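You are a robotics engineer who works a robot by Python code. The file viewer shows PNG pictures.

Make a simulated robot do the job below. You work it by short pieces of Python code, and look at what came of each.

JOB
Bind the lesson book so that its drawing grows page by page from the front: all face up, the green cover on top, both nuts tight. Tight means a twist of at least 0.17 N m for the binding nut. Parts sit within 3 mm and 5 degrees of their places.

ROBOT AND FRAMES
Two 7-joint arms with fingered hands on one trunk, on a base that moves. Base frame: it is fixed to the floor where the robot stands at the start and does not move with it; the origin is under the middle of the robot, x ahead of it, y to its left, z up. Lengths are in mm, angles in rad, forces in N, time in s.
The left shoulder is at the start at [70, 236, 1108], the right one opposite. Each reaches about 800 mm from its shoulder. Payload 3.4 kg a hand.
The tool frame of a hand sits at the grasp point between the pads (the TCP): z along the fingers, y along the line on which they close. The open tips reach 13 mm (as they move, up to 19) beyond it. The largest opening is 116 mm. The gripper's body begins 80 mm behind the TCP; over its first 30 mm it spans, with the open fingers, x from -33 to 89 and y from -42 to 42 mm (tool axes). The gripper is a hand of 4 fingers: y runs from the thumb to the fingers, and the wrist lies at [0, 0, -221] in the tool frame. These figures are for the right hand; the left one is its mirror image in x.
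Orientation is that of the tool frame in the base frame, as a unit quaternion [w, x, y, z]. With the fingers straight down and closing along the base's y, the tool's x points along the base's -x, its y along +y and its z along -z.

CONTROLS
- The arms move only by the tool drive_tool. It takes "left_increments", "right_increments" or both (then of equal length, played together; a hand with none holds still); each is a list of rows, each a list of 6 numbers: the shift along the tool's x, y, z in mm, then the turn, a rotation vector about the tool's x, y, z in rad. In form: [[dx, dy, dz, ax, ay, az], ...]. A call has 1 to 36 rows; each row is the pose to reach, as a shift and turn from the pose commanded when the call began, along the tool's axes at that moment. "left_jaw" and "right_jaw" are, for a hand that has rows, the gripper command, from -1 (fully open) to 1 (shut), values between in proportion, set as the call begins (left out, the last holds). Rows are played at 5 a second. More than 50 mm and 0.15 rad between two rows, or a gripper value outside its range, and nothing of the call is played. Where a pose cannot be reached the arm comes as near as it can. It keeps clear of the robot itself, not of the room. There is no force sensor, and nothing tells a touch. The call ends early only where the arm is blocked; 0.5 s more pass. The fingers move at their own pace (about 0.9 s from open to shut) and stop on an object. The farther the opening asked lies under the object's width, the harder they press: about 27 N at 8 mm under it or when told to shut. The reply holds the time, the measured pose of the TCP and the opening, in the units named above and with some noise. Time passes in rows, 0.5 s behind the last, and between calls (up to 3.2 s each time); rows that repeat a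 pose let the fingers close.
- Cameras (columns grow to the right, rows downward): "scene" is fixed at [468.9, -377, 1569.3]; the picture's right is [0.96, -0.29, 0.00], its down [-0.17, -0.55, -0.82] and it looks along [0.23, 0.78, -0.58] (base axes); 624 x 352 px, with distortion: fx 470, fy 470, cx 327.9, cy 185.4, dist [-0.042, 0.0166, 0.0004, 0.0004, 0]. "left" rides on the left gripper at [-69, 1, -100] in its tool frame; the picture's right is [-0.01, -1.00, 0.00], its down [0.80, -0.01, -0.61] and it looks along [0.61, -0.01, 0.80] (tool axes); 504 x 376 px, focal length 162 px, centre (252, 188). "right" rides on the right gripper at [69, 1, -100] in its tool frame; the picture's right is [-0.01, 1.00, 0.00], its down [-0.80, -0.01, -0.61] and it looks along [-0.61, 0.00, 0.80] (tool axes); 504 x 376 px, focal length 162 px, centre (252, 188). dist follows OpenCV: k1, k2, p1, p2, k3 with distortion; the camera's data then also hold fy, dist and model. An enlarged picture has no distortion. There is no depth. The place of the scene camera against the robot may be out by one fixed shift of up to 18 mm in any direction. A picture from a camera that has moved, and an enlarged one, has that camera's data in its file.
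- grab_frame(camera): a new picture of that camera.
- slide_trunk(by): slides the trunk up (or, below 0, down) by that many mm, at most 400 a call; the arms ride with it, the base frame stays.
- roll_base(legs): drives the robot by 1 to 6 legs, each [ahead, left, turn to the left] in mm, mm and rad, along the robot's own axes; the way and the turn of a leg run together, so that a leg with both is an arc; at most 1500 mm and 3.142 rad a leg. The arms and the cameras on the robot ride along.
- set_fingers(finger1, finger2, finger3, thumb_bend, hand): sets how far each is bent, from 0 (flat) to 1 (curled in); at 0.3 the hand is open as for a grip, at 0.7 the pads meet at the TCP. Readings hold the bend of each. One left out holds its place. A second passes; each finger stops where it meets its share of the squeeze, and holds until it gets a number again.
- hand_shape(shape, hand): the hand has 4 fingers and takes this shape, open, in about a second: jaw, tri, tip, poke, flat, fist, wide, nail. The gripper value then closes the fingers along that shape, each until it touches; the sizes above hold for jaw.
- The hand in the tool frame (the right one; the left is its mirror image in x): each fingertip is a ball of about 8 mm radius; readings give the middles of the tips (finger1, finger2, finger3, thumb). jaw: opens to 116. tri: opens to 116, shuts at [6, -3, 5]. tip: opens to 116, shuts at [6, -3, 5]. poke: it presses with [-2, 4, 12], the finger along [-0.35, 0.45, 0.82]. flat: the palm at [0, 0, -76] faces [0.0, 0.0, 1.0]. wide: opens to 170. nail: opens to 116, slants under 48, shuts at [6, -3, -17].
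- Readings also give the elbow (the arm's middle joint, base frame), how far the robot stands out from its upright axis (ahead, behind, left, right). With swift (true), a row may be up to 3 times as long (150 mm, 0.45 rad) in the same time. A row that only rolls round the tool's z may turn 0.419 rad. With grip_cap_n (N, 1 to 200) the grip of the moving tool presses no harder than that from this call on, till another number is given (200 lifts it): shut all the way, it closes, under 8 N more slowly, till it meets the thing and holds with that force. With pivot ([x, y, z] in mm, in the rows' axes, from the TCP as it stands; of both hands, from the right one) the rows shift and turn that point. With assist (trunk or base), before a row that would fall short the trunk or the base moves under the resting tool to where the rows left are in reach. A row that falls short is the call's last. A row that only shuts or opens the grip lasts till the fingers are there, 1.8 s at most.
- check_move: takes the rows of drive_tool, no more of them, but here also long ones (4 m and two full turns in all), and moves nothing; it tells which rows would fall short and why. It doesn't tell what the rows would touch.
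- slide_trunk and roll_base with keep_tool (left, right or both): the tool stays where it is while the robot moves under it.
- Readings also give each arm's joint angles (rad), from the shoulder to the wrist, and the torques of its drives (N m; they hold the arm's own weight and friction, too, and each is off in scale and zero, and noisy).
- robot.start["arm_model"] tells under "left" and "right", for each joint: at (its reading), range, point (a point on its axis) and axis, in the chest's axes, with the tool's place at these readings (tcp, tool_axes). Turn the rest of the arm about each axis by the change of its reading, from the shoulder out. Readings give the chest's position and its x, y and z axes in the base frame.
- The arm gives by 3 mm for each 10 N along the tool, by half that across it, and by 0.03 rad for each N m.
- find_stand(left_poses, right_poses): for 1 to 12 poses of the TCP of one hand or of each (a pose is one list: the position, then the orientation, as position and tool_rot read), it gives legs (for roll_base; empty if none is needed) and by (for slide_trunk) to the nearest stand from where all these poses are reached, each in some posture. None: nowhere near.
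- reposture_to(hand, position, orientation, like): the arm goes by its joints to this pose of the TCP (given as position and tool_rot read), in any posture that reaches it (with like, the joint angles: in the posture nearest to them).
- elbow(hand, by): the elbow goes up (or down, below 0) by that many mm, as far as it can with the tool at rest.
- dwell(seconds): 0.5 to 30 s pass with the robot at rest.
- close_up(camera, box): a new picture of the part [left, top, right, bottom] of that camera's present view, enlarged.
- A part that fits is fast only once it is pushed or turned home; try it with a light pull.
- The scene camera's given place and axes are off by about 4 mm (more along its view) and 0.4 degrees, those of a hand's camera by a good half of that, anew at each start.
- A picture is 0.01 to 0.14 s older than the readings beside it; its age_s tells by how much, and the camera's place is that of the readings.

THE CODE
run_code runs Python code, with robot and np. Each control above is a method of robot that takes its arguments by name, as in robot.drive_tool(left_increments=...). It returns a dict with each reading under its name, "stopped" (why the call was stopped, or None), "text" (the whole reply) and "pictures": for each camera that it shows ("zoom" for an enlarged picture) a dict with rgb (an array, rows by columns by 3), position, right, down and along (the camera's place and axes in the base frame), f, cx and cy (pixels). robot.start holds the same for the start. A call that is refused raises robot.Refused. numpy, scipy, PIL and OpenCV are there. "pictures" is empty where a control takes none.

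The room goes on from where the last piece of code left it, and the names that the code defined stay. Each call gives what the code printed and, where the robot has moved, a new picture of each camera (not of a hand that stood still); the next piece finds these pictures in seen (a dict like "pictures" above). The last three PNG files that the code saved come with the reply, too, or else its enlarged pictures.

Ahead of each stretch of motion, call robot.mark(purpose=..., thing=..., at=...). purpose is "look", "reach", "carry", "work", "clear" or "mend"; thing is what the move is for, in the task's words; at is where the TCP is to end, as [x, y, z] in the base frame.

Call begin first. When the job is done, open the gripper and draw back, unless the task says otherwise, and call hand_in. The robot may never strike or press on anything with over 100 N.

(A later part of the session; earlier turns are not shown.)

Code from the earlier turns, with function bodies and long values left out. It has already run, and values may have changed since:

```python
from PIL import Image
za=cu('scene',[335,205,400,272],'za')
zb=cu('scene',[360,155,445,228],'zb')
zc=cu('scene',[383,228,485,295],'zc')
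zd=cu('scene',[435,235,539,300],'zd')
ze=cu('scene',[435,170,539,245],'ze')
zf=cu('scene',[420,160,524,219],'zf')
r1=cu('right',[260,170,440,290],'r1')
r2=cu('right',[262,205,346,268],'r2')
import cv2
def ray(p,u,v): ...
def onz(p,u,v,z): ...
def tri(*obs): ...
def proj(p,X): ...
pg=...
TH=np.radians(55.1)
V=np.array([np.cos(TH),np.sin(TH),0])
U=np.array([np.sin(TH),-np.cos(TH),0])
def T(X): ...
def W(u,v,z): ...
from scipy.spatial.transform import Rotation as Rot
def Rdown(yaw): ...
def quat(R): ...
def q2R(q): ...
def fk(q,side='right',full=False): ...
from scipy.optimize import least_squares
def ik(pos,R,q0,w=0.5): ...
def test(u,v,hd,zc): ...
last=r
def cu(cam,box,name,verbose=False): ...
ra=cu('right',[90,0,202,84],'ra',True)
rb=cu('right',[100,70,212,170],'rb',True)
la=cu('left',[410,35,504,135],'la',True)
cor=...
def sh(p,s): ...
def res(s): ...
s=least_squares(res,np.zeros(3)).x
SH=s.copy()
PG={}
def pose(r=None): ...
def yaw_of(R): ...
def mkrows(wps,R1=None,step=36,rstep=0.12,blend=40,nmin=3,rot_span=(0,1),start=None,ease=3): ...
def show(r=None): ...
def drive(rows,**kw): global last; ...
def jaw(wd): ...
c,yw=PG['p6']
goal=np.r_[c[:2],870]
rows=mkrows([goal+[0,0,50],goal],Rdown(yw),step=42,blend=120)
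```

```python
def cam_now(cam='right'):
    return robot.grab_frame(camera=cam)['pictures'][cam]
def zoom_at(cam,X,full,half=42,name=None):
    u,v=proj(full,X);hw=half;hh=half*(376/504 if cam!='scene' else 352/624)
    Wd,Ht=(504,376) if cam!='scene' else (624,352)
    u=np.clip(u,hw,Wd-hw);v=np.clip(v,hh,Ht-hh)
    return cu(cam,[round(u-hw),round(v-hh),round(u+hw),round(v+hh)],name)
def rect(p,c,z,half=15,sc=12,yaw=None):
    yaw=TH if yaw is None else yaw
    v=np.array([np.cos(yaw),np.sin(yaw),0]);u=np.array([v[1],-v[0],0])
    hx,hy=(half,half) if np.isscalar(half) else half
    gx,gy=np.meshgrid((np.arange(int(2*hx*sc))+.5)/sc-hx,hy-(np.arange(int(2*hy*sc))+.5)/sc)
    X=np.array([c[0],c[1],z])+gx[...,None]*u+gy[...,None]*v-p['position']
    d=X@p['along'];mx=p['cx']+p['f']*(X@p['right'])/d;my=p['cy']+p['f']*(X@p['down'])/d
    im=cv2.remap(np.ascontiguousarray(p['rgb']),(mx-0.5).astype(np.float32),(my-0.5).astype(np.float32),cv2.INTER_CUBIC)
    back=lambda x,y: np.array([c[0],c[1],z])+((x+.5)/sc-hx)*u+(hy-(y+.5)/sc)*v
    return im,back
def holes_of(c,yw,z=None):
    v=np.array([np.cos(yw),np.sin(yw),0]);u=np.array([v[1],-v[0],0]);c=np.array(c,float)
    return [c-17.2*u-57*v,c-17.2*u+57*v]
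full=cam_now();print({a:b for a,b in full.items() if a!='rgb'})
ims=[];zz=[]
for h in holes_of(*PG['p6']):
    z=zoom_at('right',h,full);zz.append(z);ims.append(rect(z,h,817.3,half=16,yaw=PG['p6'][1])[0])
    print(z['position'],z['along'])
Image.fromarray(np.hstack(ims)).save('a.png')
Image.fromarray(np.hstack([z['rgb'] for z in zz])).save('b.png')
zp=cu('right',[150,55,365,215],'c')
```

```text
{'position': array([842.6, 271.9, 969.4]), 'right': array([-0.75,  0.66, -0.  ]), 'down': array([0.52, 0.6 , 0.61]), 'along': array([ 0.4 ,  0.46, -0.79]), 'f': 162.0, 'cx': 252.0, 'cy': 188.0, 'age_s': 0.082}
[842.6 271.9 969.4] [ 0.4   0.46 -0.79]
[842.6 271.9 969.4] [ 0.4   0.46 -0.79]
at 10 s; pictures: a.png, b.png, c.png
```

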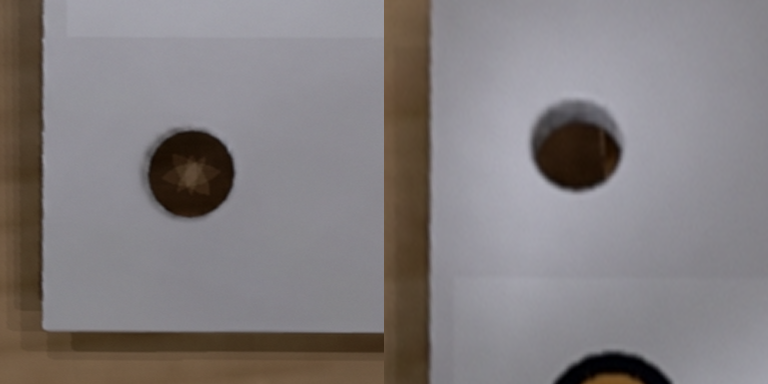

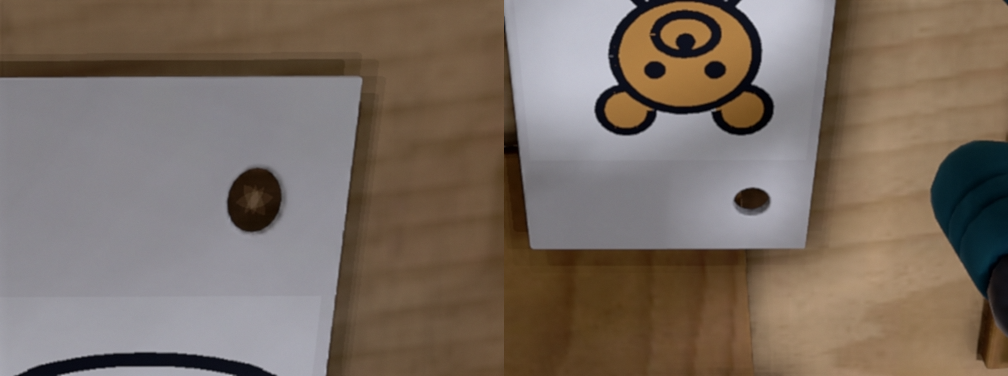

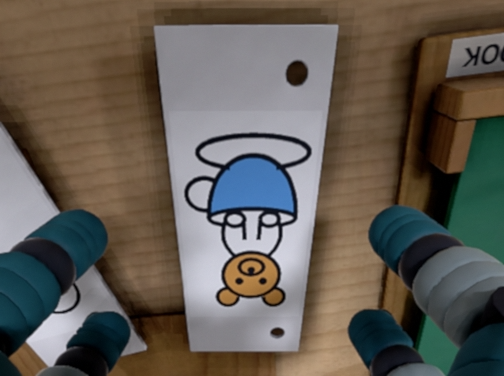

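```python
from PIL import ImageDraw
def sphere_outline(p,C,rad):
    d=C-p['position'];L=np.linalg.norm(d);d=d/L
    a=np.cross(d,[0,0,1.]);a/=np.linalg.norm(a);b=np.cross(d,a)
    rr=rad*np.sqrt(1-(rad/L)**2);cc=C-d*rad**2/L
    return np.array([proj(p,cc+rr*(np.cos(t)*a+np.sin(t)*b)) for t in np.linspace(0,2*np.pi,40)])
p,R=pose()
tipsT=np.array([[19,45.9,4.8],[-19,45.9,4.8],[-19,-45.9,4.8],[19,-45.9,4.8]])
ims=[]
for t in tipsT:
    C=p+R@t;z=zoom_at('right',C,full)
    im=Image.fromarray(np.clip(z['rgb']*1.6,0,255).astype(np.uint8));d=ImageDraw.Draw(im)
    for q in sphere_outline(z,C,8): d.ellipse([q[0]-1,q[1]-1,q[0]+1,q[1]+1],fill='red')
    ims.append(np.array(im))
Image.fromarray(np.vstack([np.hstack([ims[3],ims[0]]),np.hstack([ims[2],ims[1]])])).save('a.png')
print(R.T@(full['position']-p),R.T@full['right'],R.T@full['down'],R.T@full['along'])
```

```text
[  69.19    0.61 -100.18] [-0.01  1.   -0.  ] [-0.8  -0.01 -0.61] [-0.61 -0.    0.8 ]
at 10 s; pictures: a.png
```

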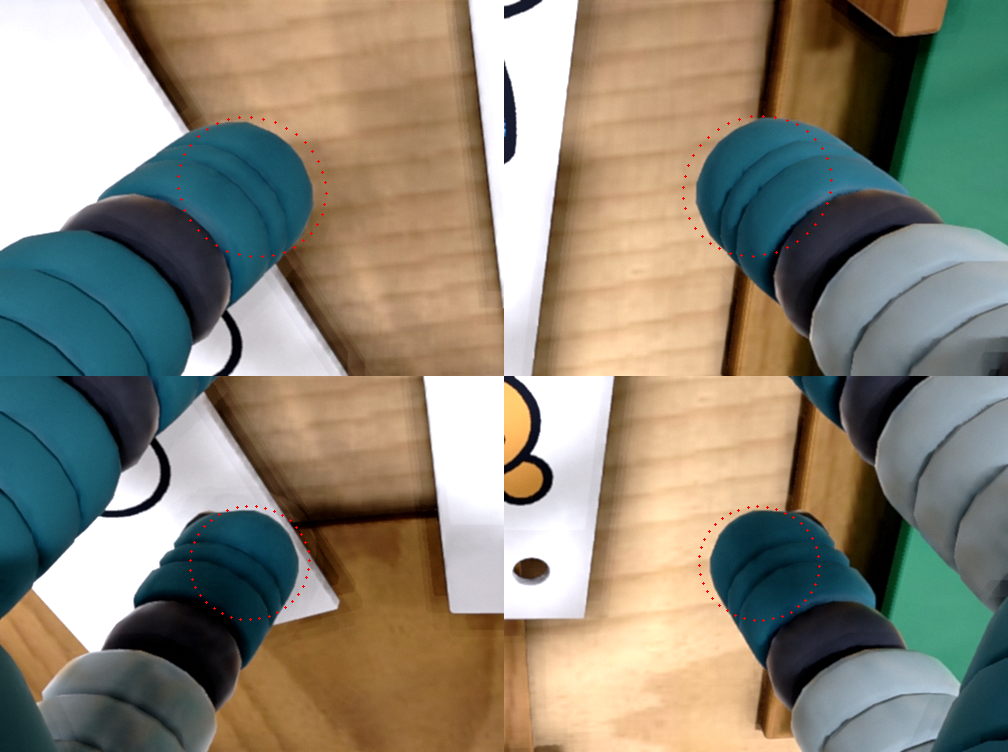

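```python
def uv(yw): v=np.array([np.cos(yw),np.sin(yw),0]);return np.array([v[1],-v[0],0]),v
u_,v_=uv(yw)
g6=np.r_[(c+1.35*v_+0.3*u_)[:2],823.5]
rows=mkrows([g6+[0,0,15],g6],Rdown(yw),step=16,blend=15,ease=2)
r=drive(rows)
full=cam_now()
zz=[zoom_at('right',h,full) for h in holes_of(np.r_[g6[:2],820],yw)]
Image.fromarray(np.hstack([rect(z,h,820,half=16,yaw=yw)[0] for z,h in zip(zz,holes_of(g6,yw))])).save('a.png')
zs=cu('scene',[370,215,474,290],'b')
print(g6)
```

```text
t 12.5 stop None pos [887.4 327.2 823.8] T [-276.2   123.97  823.8 ] yaw 49.54 tilt [-6.2  1.3] w 75.6
   q [1.45, 1.349, -2.108, 2.079, -1.951, 1.019, 2.51] tq [6.02, 0.91, 4.3, 1.69, 0.0, 0.1, 0.0] elbowT [-104.  -67. 1213.] tips [[19.7, 46.2, 5.2], [-19.0, 45.8, 4.9], [-19.2, -45.7, 4.4], [19.0, -46.3, 4.1]]
[887.73 327.2  823.5 ]
at 12 s; pictures: scene, right, a.png, b.png
```

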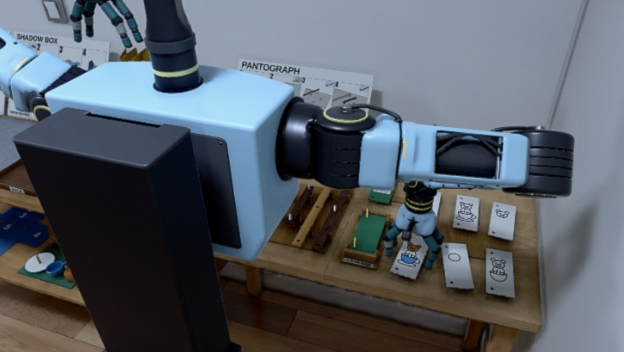

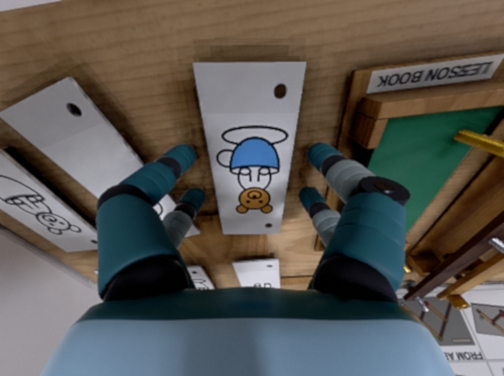

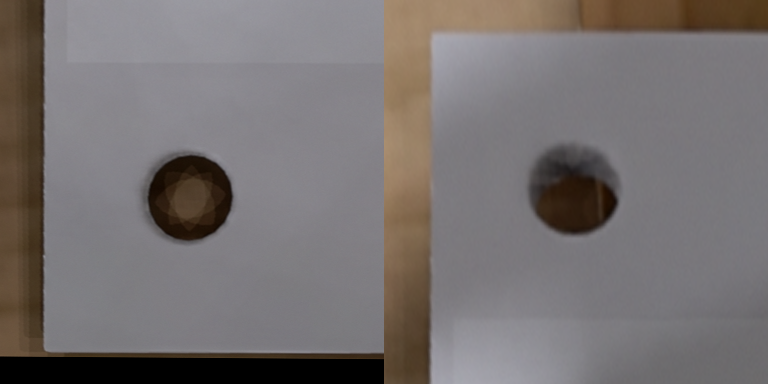

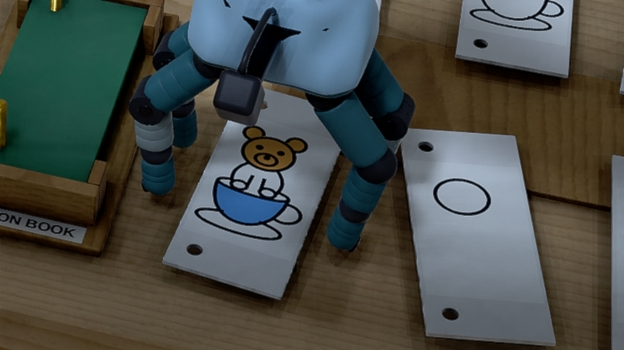

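```python
r=drive([[0,0,0,0,0,0]],right_jaw=1,grip_cap_n=10)
for i in range(4):
    f=cam_now();print(f['position'],np.round(f['along']*1000,1),np.round(f['right']*1000,1))
full=f
zz=[zoom_at('right',h,full) for h in holes_of(np.r_[g6[:2],820.7],yw)]
Image.fromarray(np.hstack([rect(z,h,820.7,half=16,yaw=yw)[0] for z,h in zip(zz,holes_of(g6,yw))])).save('a.png')
zs=cu('scene',[370,215,474,290],'b')
```

```text
t 14.1 stop None pos [886.1 327.5 827.4] T [-277.44  123.47  827.4 ] yaw 49.54 tilt [-6.2  1.3] w 42.2
   q [1.456, 1.354, -2.105, 2.084, -1.948, 1.026, 2.508] tq [2.83, -0.5, 2.1, 0.9, 0.09, -0.04, 0.04] elbowT [-104.  -66. 1213.] tips [[18.4, 28.0, 3.1], [-19.3, 27.5, 3.1], [-18.6, -26.9, 4.0], [18.2, -26.3, 2.7]]
[840.9 273.7 927.6] [ 397.3  461.1 -793.4] [-754.8  655.9    3.1]
[840.9 273.7 927.6] [ 397.3  461.1 -793.4] [-754.8  655.9    3.1]
[840.9 273.7 927.6] [ 397.3  461.1 -793.4] [-754.8  655.9    3.1]
[840.9 273.7 927.6] [ 397.3  461.1 -793.4] [-754.8  655.9    3.1]
at 14 s; pictures: scene, right, a.png, b.png
```

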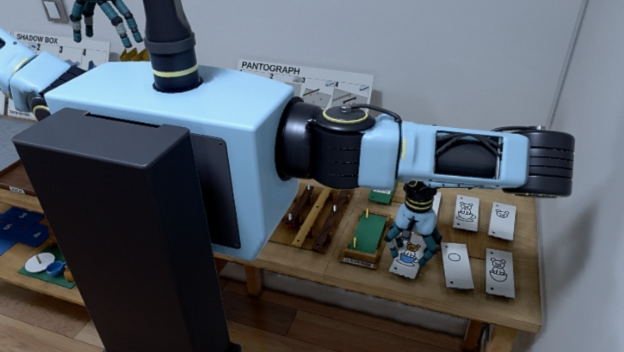

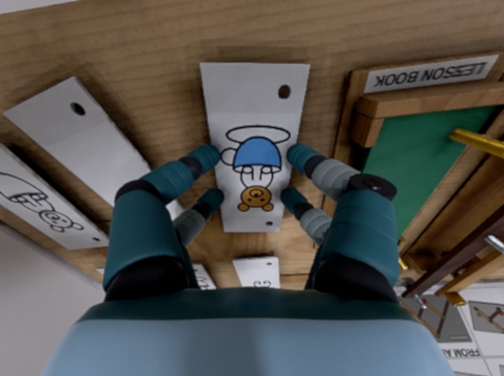

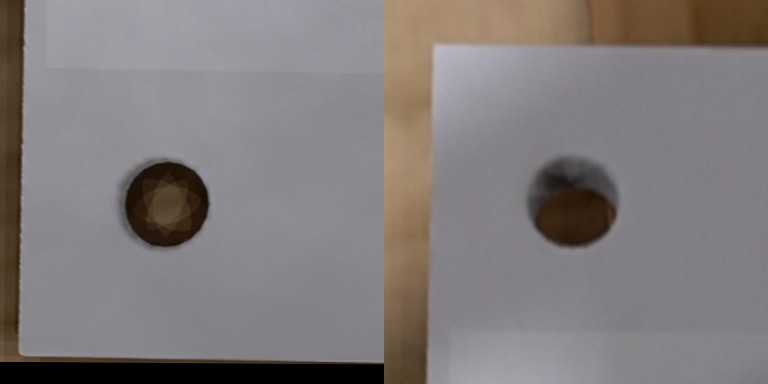

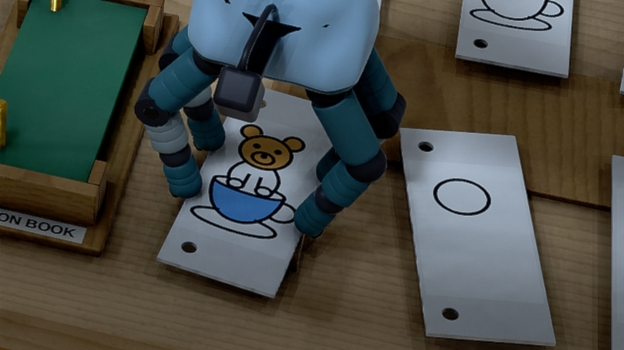

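```python
robot.mark(purpose='mend',thing='coloured page (last page)',at=[887.0,327.5,819.3])
r=drive([[0,0,-1,0,0,0],[0,0,0,0,0,0],[0,0,2.5,0,0,0],[0,0,4.5,0,0,0]],right_jaw=jaw(72))
full=cam_now()
zz=[zoom_at('right',h,full) for h in holes_of(np.r_[g6[:2],820.7],yw)]
Image.fromarray(np.hstack([rect(z,h,820.7,half=16,yaw=yw)[0] for z,h in zip(zz,holes_of(g6,yw))])).save('a.png')
zs=cu('scene',[370,215,474,290],'b')
```

```text
t 15.5 stop None pos [885.9 327.2 820.5] T [-277.43  123.11  820.5 ] yaw 49.54 tilt [-7.2 -0.4] w 73.2
   q [1.44, 1.339, -2.11, 2.07, -1.958, 1.009, 2.517] tq [6.15, 0.88, 4.48, 1.53, -0.04, 0.02, 0.08] elbowT [-106.  -63. 1212.] tips [[18.4, 44.0, 4.8], [-19.8, 43.8, 4.9], [-19.2, -45.0, 4.1], [18.1, -43.8, 4.5]]
at 16 s; pictures: scene, right, a.png, b.png
```

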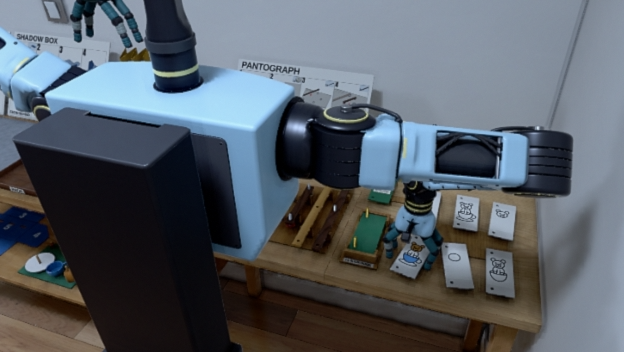

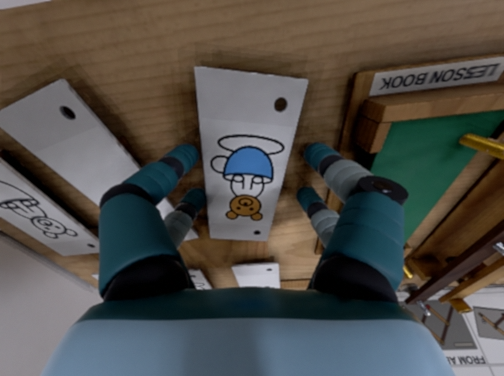

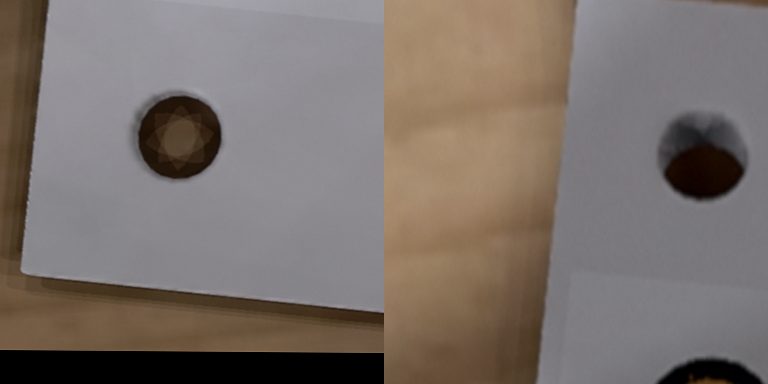

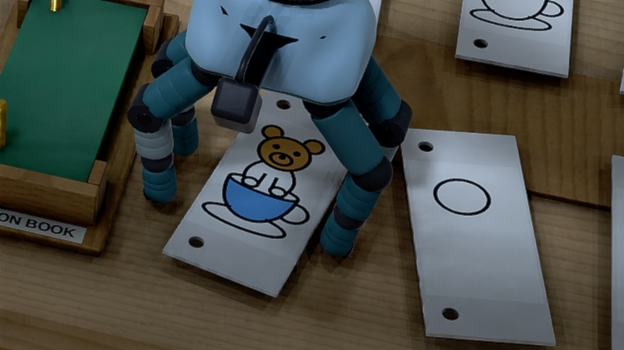

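```python
from scipy.ndimage import map_coordinates,gaussian_filter
f0=robot.start['pictures']['right'];R0_=q2R(robot.start['right_tool_rot'])
RCT=R0_.T@np.stack([f0['right'],f0['down'],f0['along']],1)   # camera axes in tool
print(np.round(RCT,4).tolist())
CAMOFF=np.array([0,0,3.5])
def toolR(p): return np.stack([p['right'],p['down'],p['along']],1)@RCT.T
def fix(p):
    q=dict(p);q['position']=p['position']+toolR(p)@CAMOFF;return q
def find_circle(im,sc,rad,search=8,sign=1,c0=None,rfree=True):
    g=gaussian_filter(np.log(im.astype(float).mean(2)+12),1.0)
    t=np.linspace(0,2*np.pi,72,endpoint=False);cs,sn=np.cos(t),np.sin(t)
    def score(x,y,r):
        o=map_coordinates(g,[y[...,None]+(r+3)*sn,x[...,None]+(r+3)*cs],order=1,mode='nearest')
        i=map_coordinates(g,[y[...,None]+(r-3)*sn,x[...,None]+(r-3)*cs],order=1,mode='nearest')
        d=sign*(o-i);return np.tanh(d/0.12).mean(-1)+0.1*d.mean(-1)
    cx,cy=c0 if c0 is not None else ((im.shape[1]-1)/2,(im.shape[0]-1)/2)
    X,Y=np.meshgrid(cx+np.arange(-search*sc,search*sc,2.),cy+np.arange(-search*sc,search*sc,2.))
    S_=score(X,Y,rad*sc);i=np.unravel_index(S_.argmax(),S_.shape);x,y=X[i],Y[i]
    best=(-9,)
    for r in (rad*sc+np.arange(-3,3.1,0.5) if rfree else [rad*sc]):
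        X,Y=np.meshgrid(x+np.arange(-4,4.1,.5),y+np.arange(-4,4.1,.5));S_=score(X,Y,r);i=np.unravel_index(S_.argmax(),S_.shape)
        if S_[i]>best[0]: best=(S_[i],X[i],Y[i],r)
    return best
SP=113.8
def measure_holes(pred,z,name='a',search=8,half=14,rad=3.8):
    full=fix(cam_now());out=[];ims=[];obs=[]
    for h in pred:
        h=np.r_[h[:2],z];zc_=fix(zoom_at('right',h,full))
        im,back=rect(zc_,h,z,half=half);sc_,x,y,r_=find_circle(im,12,rad,search)
        out.append(back(x,y));im=np.clip(im*(200/max(60,np.percentile(im,90))),0,255).astype(np.uint8)
        cv2.circle(im,(int(x*16),int(y*16)),int(r_*16),(255,0,0),1,cv2.LINE_AA,4);ims.append(im);obs.append((round(sc_,2),round(r_/12,2)))
    if name: Image.fromarray(np.hstack(ims)).save(name+'.png')
    out=np.array(out);o=full['position'];sp=np.linalg.norm(out[1]-out[0])
    outS=o+(out-o)*SP/sp
    d=out[1]-out[0];yw=np.arctan2(d[1],d[0])
    print('holes T',T(out[0]),T(out[1]),'spacing %.2f'%sp,'z by spacing %.1f'%outS[0,2],'yaw %.2f'%np.degrees(yw),obs)
    return out,yw,full
def centre_from(H,yw): u,v=uv(yw);return H.mean(0)+17.2*u
H,yw6,full=measure_holes(holes_of(g6+4.7*u_+2*v_,yw-np.radians(5.9)),817.2)
c6=centre_from(H,yw6);print(c6,T(c6))
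```

```text
[[-0.0091, -0.7941, -0.6077], [1.0, -0.0064, -0.0066], [0.0013, -0.6077, 0.7941]]
holes T [-299.26   73.79  817.2 ] [-276.6   184.51  817.2 ] spacing 113.02 z by spacing 816.5 yaw 43.53 [(np.float64(1.12), np.float64(3.55)), (np.float64(1.07), np.float64(3.59))]
[892.59 325.69 817.2 ] [-271.08  125.7   817.2 ]
at 16 s; pictures: a.png
```

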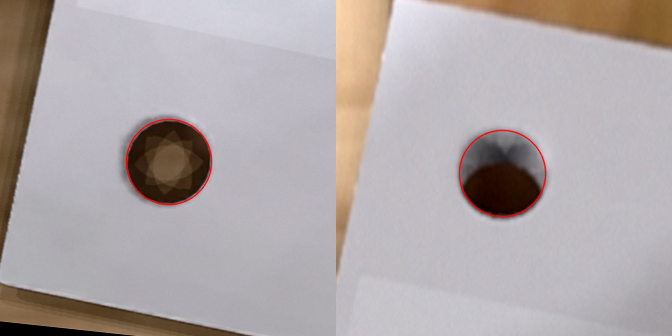

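```python
g6=np.r_[c6[:2],819.0]
rows=mkrows([g6],Rdown(yw6),step=5,nmin=3,ease=1)
r=drive(rows)
r=drive([[0,0,0,0,0,0]],right_jaw=1,grip_cap_n=6)
H,yw6b,full=measure_holes(holes_of(g6,yw6),817.2)
zs=cu('scene',[370,215,474,290],'b')
```

```text
t 16.5 stop None pos [893.  324.6 818.2] T [-270.12  125.04  818.2 ] yaw 43.18 tilt [2.8 0.6] w 73.3
   q [1.429, 1.344, -2.098, 2.049, -1.95, 1.011, 2.602] tq [5.28, 0.82, 4.5, 0.92, 0.03, -0.04, 0.04] elbowT [-105.  -64. 1212.] tips [[18.4, 44.0, 4.8], [-19.8, 43.8, 4.9], [-19.2, -43.7, 4.5], [18.1, -43.8, 4.5]]
t 18.0 stop None pos [892.9 324.7 818.1] T [-270.26  125.06  818.1 ] yaw 43.33 tilt [2.8 0.6] w 52.1
   q [1.429, 1.344, -2.098, 2.049, -1.95, 1.011, 2.602] tq [6.03, 0.68, 4.72, 1.17, -0.05, -0.01, 0.07] elbowT [-105.  -64. 1212.] tips [[19.0, 35.9, 5.0], [-19.3, 36.5, 5.3], [-19.3, -33.9, 5.1], [19.5, -33.0, 4.8]]
holes T [-300.86   73.97  817.2 ] [-276.79  186.16  817.2 ] spacing 114.74 z by spacing 818.0 yaw 42.99 [(np.float64(1.13), np.float64(3.59)), (np.float64(1.05), np.float64(3.63))]
at 18 s; pictures: scene, right, a.png, b.png
```

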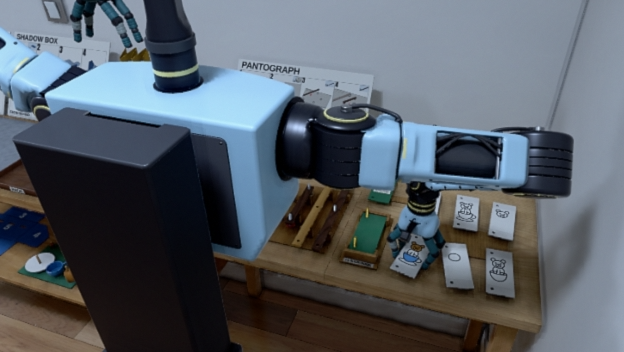

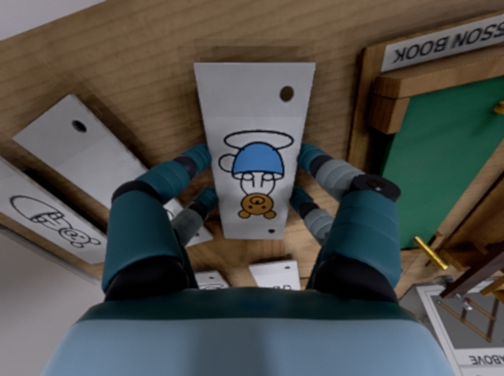

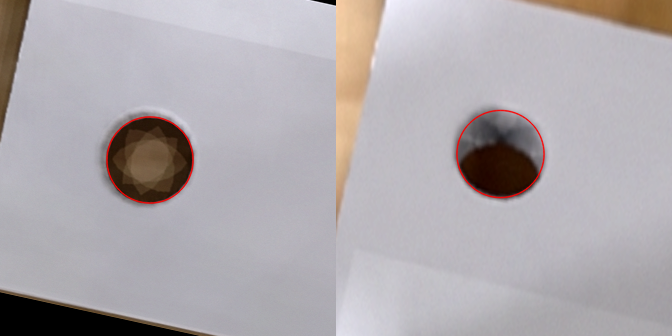

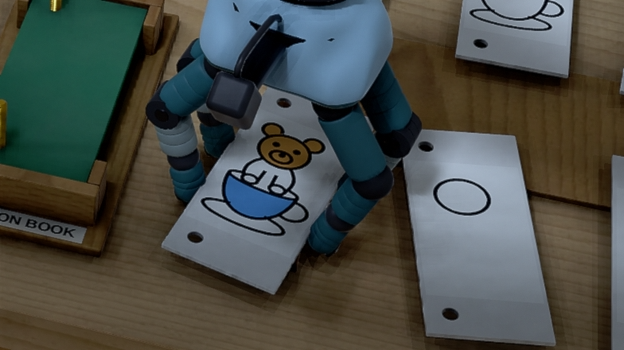

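```python
PN=np.array([768.3,382.8,854.]);PF=np.array([833.3,476.2,854.])
zn=fix(zoom_at('right',PN-[0,0,14],full));zf_=fix(zoom_at('right',PF-[0,0,14],full))
def mark_pts(p,pts):
    im=np.ascontiguousarray(np.clip(p['rgb']*1.3,0,255).astype(np.uint8))
    for X in pts:
        q=proj(p,X);cv2.drawMarker(im,(int(round(q[0]-.5)),int(round(q[1]-.5))),(255,0,0),cv2.MARKER_CROSS,9,1)
    return im
Image.fromarray(np.hstack([mark_pts(zn,[PN,PN-[0,0,30]]),mark_pts(zf_,[PF,PF-[0,0,30]])])).save('a.png')
sfull=cam_now('scene')
s1=sh(cu('scene',[320,205,424,264],None),SH)
Image.fromarray(cv2.resize(mark_pts(s1,[PN,PN-[0,0,30],PF,PF-[0,0,30]]),None,fx=2,fy=2,interpolation=cv2.INTER_CUBIC)).save('b.png')
def in_tool(X,cam):
    R=toolR(cam);return R.T@(X-cam['position'])+np.array([69.2,0.6,-100.2])+CAMOFF
o=full['position'];HS=o+(H-o)*SP/np.linalg.norm(H[1]-H[0])
print([in_tool(h,full) for h in HS])
```

```text
[array([56.47, 18.39,  0.96]), array([-57.33,  17.81,   0.79])]
at 18 s; pictures: a.png, b.png
```

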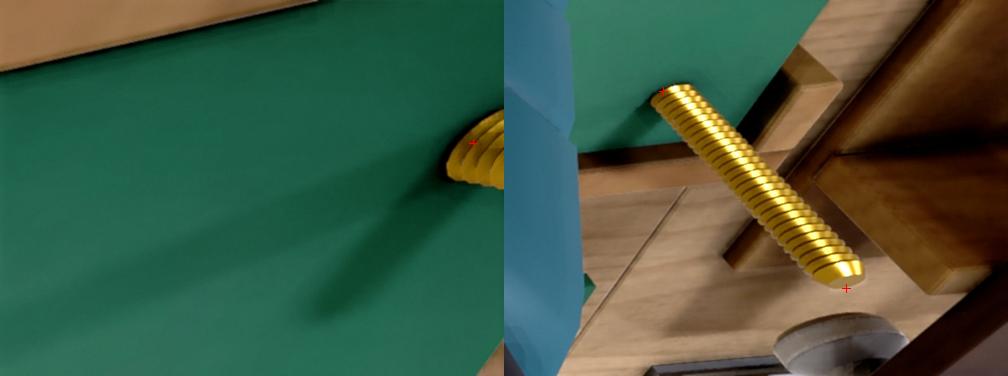

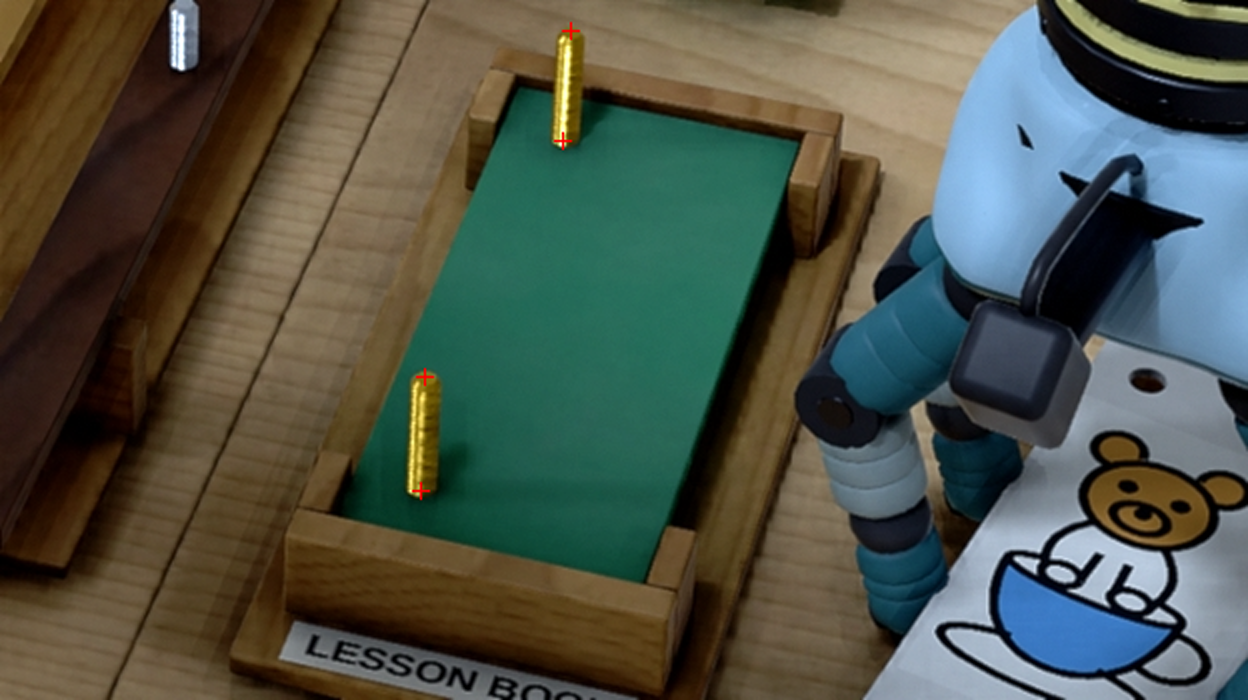

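```python
def place_pose(HT,PN,PF,ztop):
    # HT: holes in tool (near, far); returns TCP pose with the holes over the posts and page top at ztop
    d=HT[1]-HT[0];a=np.arctan2(d[1],-d[0])
    yw=np.arctan2(*(PF-PN)[1::-1])-a;R=Rdown(yw)
    m=(PN+PF)/2;m=np.r_[m[:2],ztop]
    return m-R@np.mean(HT,0),R
HT=np.array([in_tool(h,full) for h in HS])
g,Rg=place_pose(HT,PN,PF,860.5);print(g,np.degrees(yaw_of(Rg)))
p,R=pose()
robot.mark(purpose='carry',thing='coloured page (last page)',at=[float(g[0]),float(g[1]),828.0])
rows=mkrows([np.r_[p[:2],880],np.r_[g[:2],880],g],Rg,step=26,blend=40,rot_span=(0.15,0.85))
r=drive(rows)
H,ywh,full=measure_holes([PN,PF],860.5,search=5)
s1=sh(cu('scene',[320,195,424,254],None),SH)
Image.fromarray(cv2.resize(mark_pts(s1,[PN,PF]),None,fx=2,fy=2,interpolation=cv2.INTER_CUBIC)).save('b.png')
print(T(PN),T(PF))
```

```text
[815.46 418.88 861.37] 55.45800626734784
t 20.4 stop None pos [815.1 420.2 861.6] T [-388.71  158.88  861.6 ] yaw 55.28 tilt [2.7 0.9] w 51.2
   q [1.501, 0.997, -2.019, 2.075, -1.871, 1.154, 2.717] tq [8.73, 0.92, 4.65, 1.08, -0.08, -0.04, 0.03] elbowT [-150.   21. 1214.] tips [[19.0, 35.9, 5.0], [-19.3, 36.5, 5.3], [-19.0, -32.5, 3.6], [18.3, -32.0, 4.0]]
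holes T [-407.9   104.05  860.5 ] [-408.07  219.55  860.5 ] spacing 115.50 z by spacing 861.9 yaw 55.18 [(np.float64(1.15), np.float64(3.59)), (np.float64(1.0), np.float64(3.8))]
[-405.69  101.43  854.  ] [-405.82  215.22  854.  ]
at 20 s; pictures: scene, right, a.png, b.png
```

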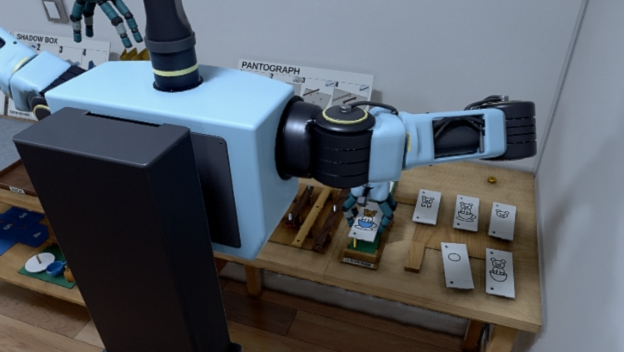

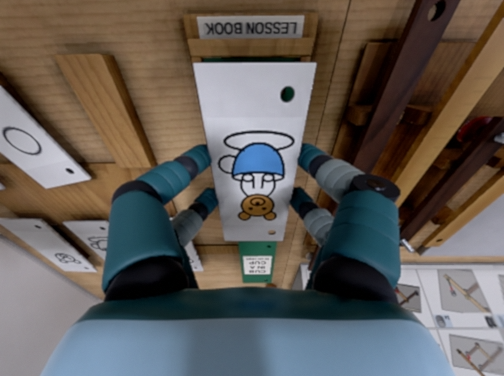

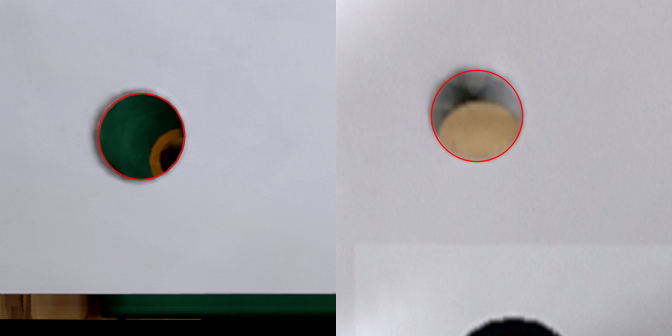

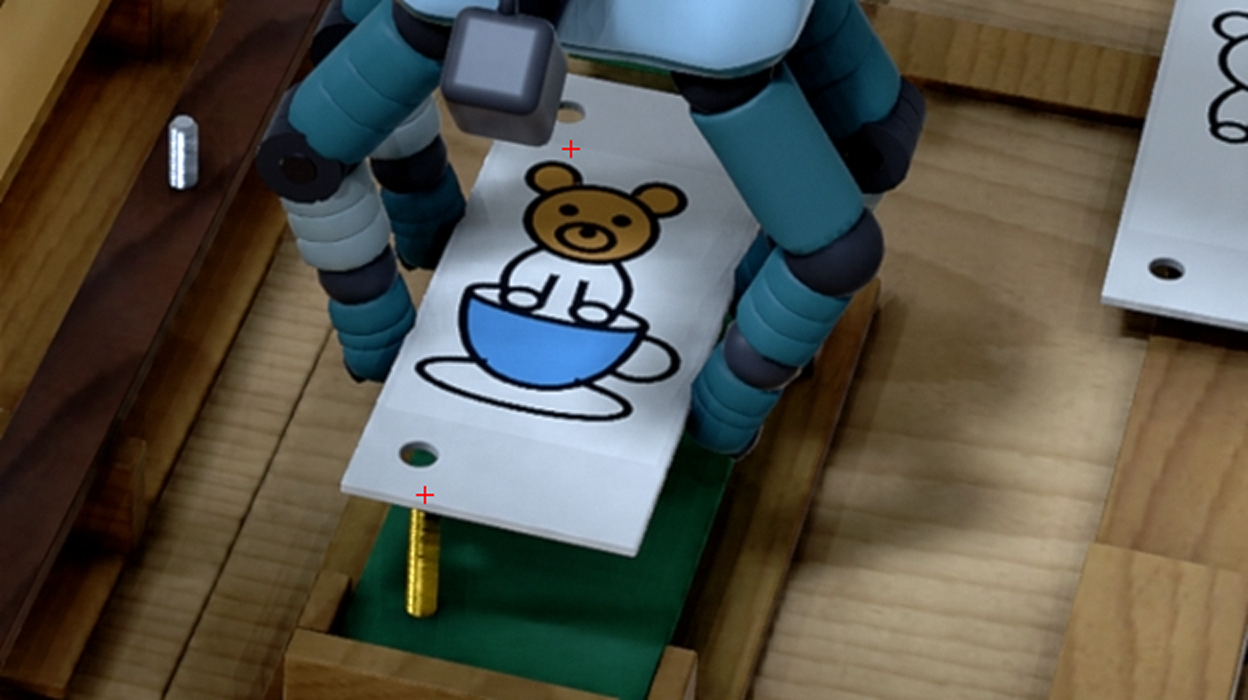

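```python
zn=fix(zoom_at('right',PN,full))
im,back=rect(zn,PN,854,half=8,sc=40)
im=np.clip(im*3.0,0,255).astype(np.uint8)
for r_ in (3.0,1.8): cv2.circle(im,(320,int(320-1.4*40)),int(r_*40),(255,0,0),1)
Image.fromarray(im).save('a.png')
o=full['position'];HS=o+(H-o)*SP/np.linalg.norm(H[1]-H[0]);print([T(h) for h in HS],[in_tool(h,full) for h in HS])
```

```text
[array([-407.64,  103.86,  861.94]), array([-407.8 ,  217.66,  861.94])] [array([56.56, 18.43, -0.67]), array([-57.24,  17.96,  -0.78])]
at 20 s; pictures: a.png
```

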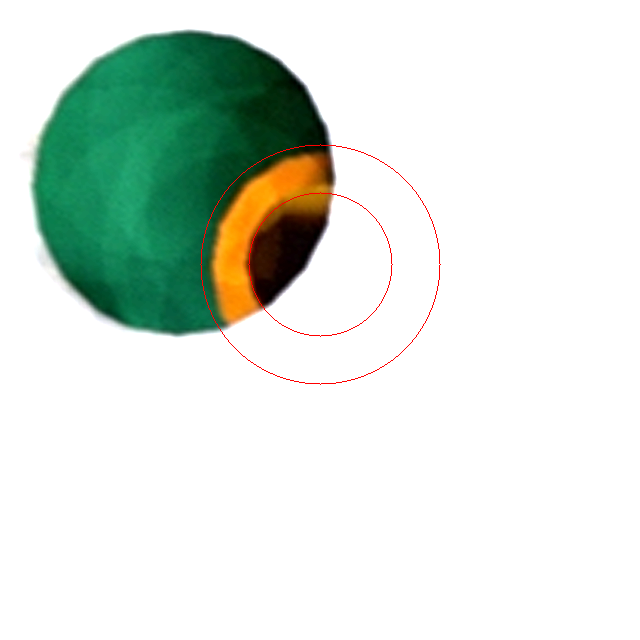

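```python
def relrows(ds,R=None,dyaw=None):
    # ds: list of (du,dv,dz) in table axes, from the commanded pose
    R=pose()[1] if R is None else R
    R=Rdown(yaw_of(R))
    rows=[]
    for i,d in enumerate(ds):
        t=R.T@(d[0]*U+d[1]*V+np.array([0,0,d[2]]))
        rows.append([float(x) for x in t]+[0,0,float(-(dyaw[i] if dyaw is not None else 0))])
    return rows
r=drive(relrows([(1.4,-0.7,-1),(2,-1,-2.5),(2,-1,-5),(2,-1,-8),(2,-1,-11)]))
H,ywh,full=measure_holes([PN+1.4*V,PF+1.4*V],851,search=4)
s1=sh(cu('scene',[320,195,424,254],None),SH)
Image.fromarray(cv2.resize(mark_pts(s1,[PN,PF]),None,fx=2,fy=2,interpolation=cv2.INTER_CUBIC)).save('b.png')
```

```text
t 21.8 stop None pos [816.3 418.6 851.1] T [-386.81  158.25  851.1 ] yaw 55.54 tilt [0. 0.] w 51.5
   q [1.478, 0.995, -2.028, 2.059, -1.894, 1.129, 2.716] tq [7.88, 0.3, 4.74, 0.69, -0.01, 0.03, 0.08] elbowT [-150.   22. 1214.] tips [[19.0, 35.9, 5.0], [-19.3, 36.5, 5.3], [-19.0, -32.5, 3.6], [18.3, -32.0, 4.0]]
holes T [-404.69  101.95  851.  ] [-404.82  217.08  851.  ] spacing 115.13 z by spacing 852.1 yaw 55.16 [(np.float64(1.16), np.float64(3.84)), (np.float64(1.04), np.float64(4.01))]
at 22 s; pictures: scene, right, a.png, b.png
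```

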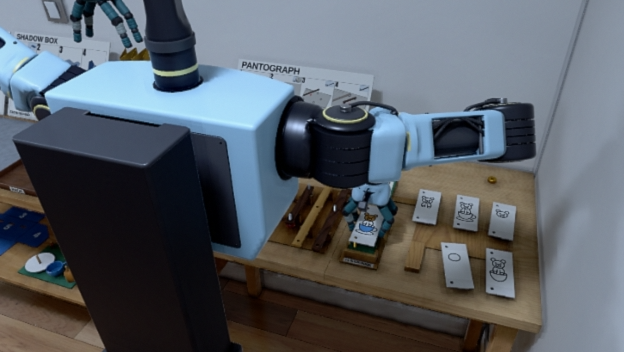

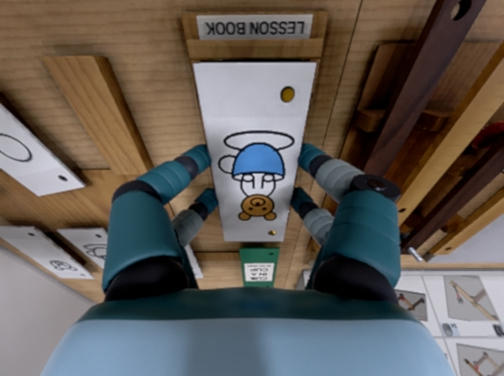

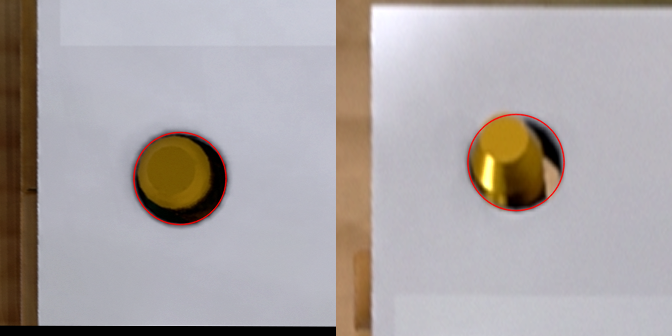

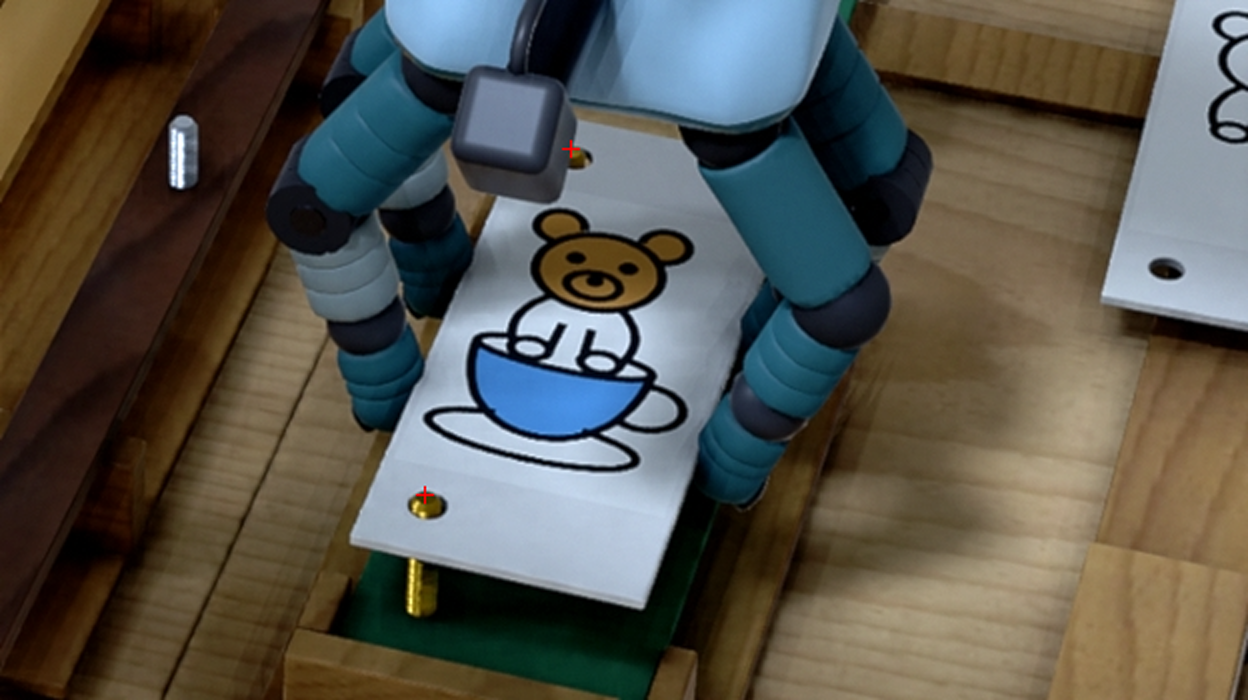

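```python
EST={'p':pose()[0],'R':Rdown(np.radians(55.45))}
def drive(rows,gain=0.5,quiet=False,**kw):
    global last
    r=robot.drive_tool(right_increments=rows,**kw);last=r
    d=np.array(rows[-1]);Rn=EST['R']@Rot.from_rotvec(d[3:]).as_matrix()
    pv=np.array(kw.get('pivot',[0,0,0]),float)
    pn=EST['p']+EST['R']@(d[:3]+pv)-Rn@pv
    pm,Rm=pose(r)
    if r['stopped']: pn,Rn=pm,Rm
    e=Rot.from_matrix(Rm@Rn.T).as_rotvec()
    EST['p']=pn+gain*(pm-pn);EST['R']=Rot.from_rotvec(0.5*gain*e).as_matrix()@Rn
    if not quiet: show(r);print('   dev',(T(pm)-T(pn)).round(1),np.round(e*1000,1))
    return r
def est(): return EST['p'].copy(),EST['R'].copy()
def relrows(ds,dyaw=None):
    R=EST['R'];rows=[]
    for i,d in enumerate(ds):
        t=R.T@(d[0]*U+d[1]*V+np.array([0,0,d[2]]))
        rows.append([float(x) for x in t]+[0,0,float(-(dyaw[i] if dyaw is not None else 0))])
    return rows
r=drive(relrows([(-0.3,0.2,-4),(-0.5,0.3,-10),(-0.5,0.3,-16),(-0.5,0.3,-19.5),(-0.5,0.3,-21)]))
s1=cu('scene',[320,205,424,264],'a')
robot.mark(purpose='clear',thing='coloured page (last page)',at=[float(x) for x in EST['p']])
r=drive([[0,0,0,0,0,0]],right_jaw=jaw(74))
s1=cu('scene',[320,205,424,264],'b')
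H,ywh,full=measure_holes([PN+1.4*V,PF+1.4*V],826.5,search=4,name='c')
```

```text
t 23.0 stop None pos [817.1 419.8 832.5] T [-386.84  159.69  832.5 ] yaw 55.28 tilt [0.1 4.5] w 51.6
   q [1.436, 0.967, -2.033, 2.018, -1.923, 1.094, 2.721] tq [3.84, -0.21, 1.9, 0.32, 0.19, -0.3, 0.04] elbowT [-156.   25. 1200.] tips [[19.4, 34.8, 4.0], [-19.5, 34.5, 4.0], [-19.0, -32.5, 3.6], [18.9, -32.6, 3.3]]
   dev [0.5 1.1 2.4] [ 3.6 -2.6 -2.9]
t 24.2 stop None pos [817.6 418.6 828.3] T [-385.74  158.99  828.3 ] yaw 55.28 tilt [0.9 1.8] w 73.6
   q [1.428, 0.962, -2.039, 2.012, -1.93, 1.089, 2.724] tq [8.75, 0.07, 4.99, 1.09, 0.11, -0.04, 0.01] elbowT [-156.   25. 1204.] tips [[19.1, 45.6, 3.7], [-18.8, 45.7, 4.4], [-19.3, -46.3, 4.4], [19.3, -45.7, 3.1]]
   dev [ 1.3 -0.1 -3. ] [ 0.  -1.1 -2.2]
holes T [-406.44  101.87  826.5 ] [-404.74  216.33  826.5 ] spacing 114.47 z by spacing 827.1 yaw 54.25 [(np.float64(0.8), np.float64(3.84)), (np.float64(0.65), np.float64(3.72))]
at 24 s; pictures: scene, right, a.png, b.png, c.png
```

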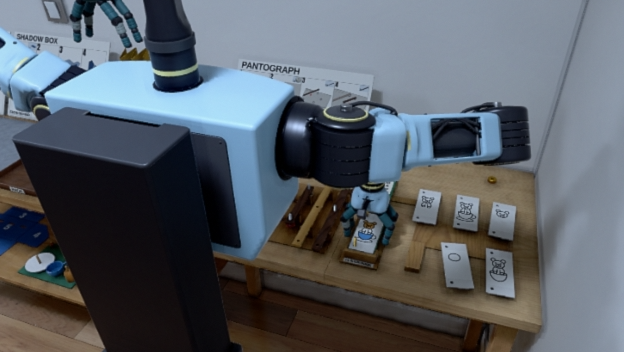

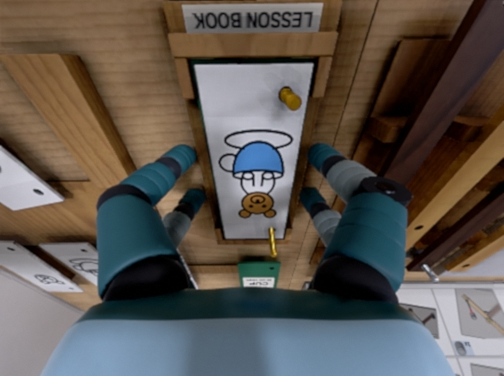

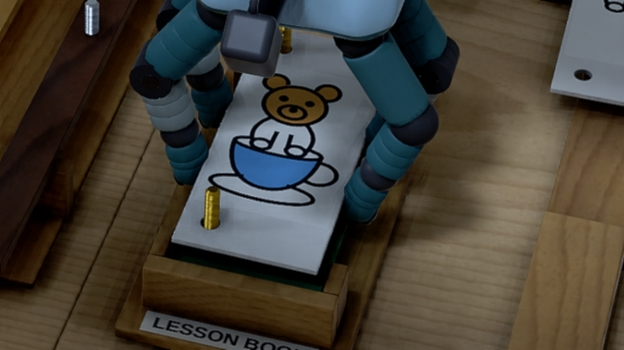

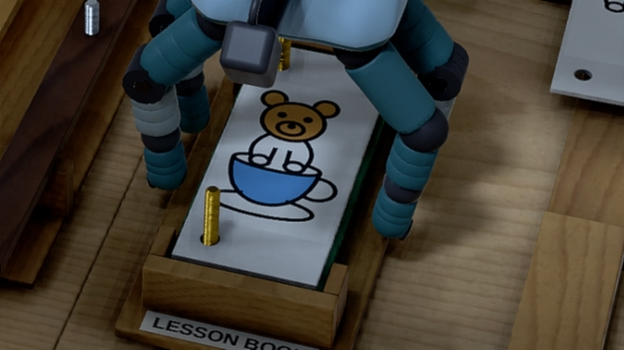

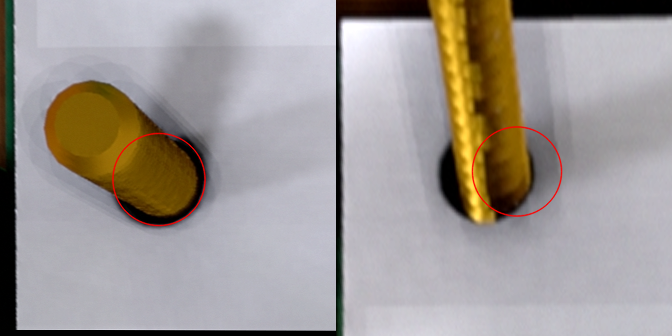

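```python
PN=W(-405.5,102.2,854);PF=W(-405.7,216.0,854)
NAMES={'p5':'saucer page (fifth)','p4':'bowl page (fourth)','p3':'body page (third)','p2':'head page (second)','p1':'circle page (first)','cover':'green cover'}
CORR=np.array([0.1,1.3]);ZG=819.6
def approach(k,zlift=878):
    global gk,ywk
    c,ywk=PG[k];gk=np.r_[(c+CORR[0]*U+CORR[1]*V)[:2],ZG]
    p,R=est()
    robot.mark(purpose='reach',thing=NAMES[k],at=[float(x) for x in gk])
    rows=mkrows([np.r_[p[:2],zlift+6],np.r_[gk[:2],zlift],gk],Rdown(ywk),step=36,blend=35,start=est(),rot_span=(0.15,0.8),ease=3)
    # soft last approach
    return drive(rows,right_jaw=jaw(70))
def check_page(k,ztop=817.2):
    H,yw_,full=measure_holes(holes_of(gk,ywk),ztop,search=5)
    o=full['position'];HS=o+(H-o)*SP/np.linalg.norm(H[1]-H[0])
    HT=np.array([in_tool(h,full) for h in HS]);d=HT[1]-HT[0]
    print('in tool',HT.round(1).tolist(),'lateral off %.1f'%(HT[:,1].mean()-17.4),'yaw off %.2f'%np.degrees(np.arctan2(d[1],-d[0])),'page top below TCP %.1f'%HT[:,2].mean())
    return HT
r=approach('p5');HT=check_page('p5')
s1=cu('scene',[400,175,530,250],'b')
```

```text
t 27.3 stop None pos [1091.6  430.8  816.9] T [-168.    325.77  816.9 ] yaw 56.56 tilt [-0.9 -6.3] w 68.3
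   q [1.297, 0.803, -1.841, 0.852, -1.398, 1.096, 1.578] tq [11.68, 2.21, 3.62, -1.03, -0.03, -0.05, 0.07] elbowT [-187.   51. 1174.] tips [[19.1, 43.6, 4.5], [-18.6, 42.9, 5.0], [-19.1, -43.5, 4.4], [19.2, -43.6, 3.5]]
   dev [ 0.5  1.2 -2.7] [-4.6  4.3  2.2]
holes T [-183.52  267.99  817.2 ] [-186.43  379.84  817.2 ] spacing 111.88 z by spacing 815.5 yaw 56.59 [(np.float64(1.18), np.float64(3.55)), (np.float64(1.06), np.float64(3.63))]
in tool [[57.3, 17.2, 2.1], [-56.5, 17.3, 1.3]] lateral off -0.2 yaw off 0.08 page top below TCP 1.7
at 27 s; pictures: scene, right, a.png, b.png
```

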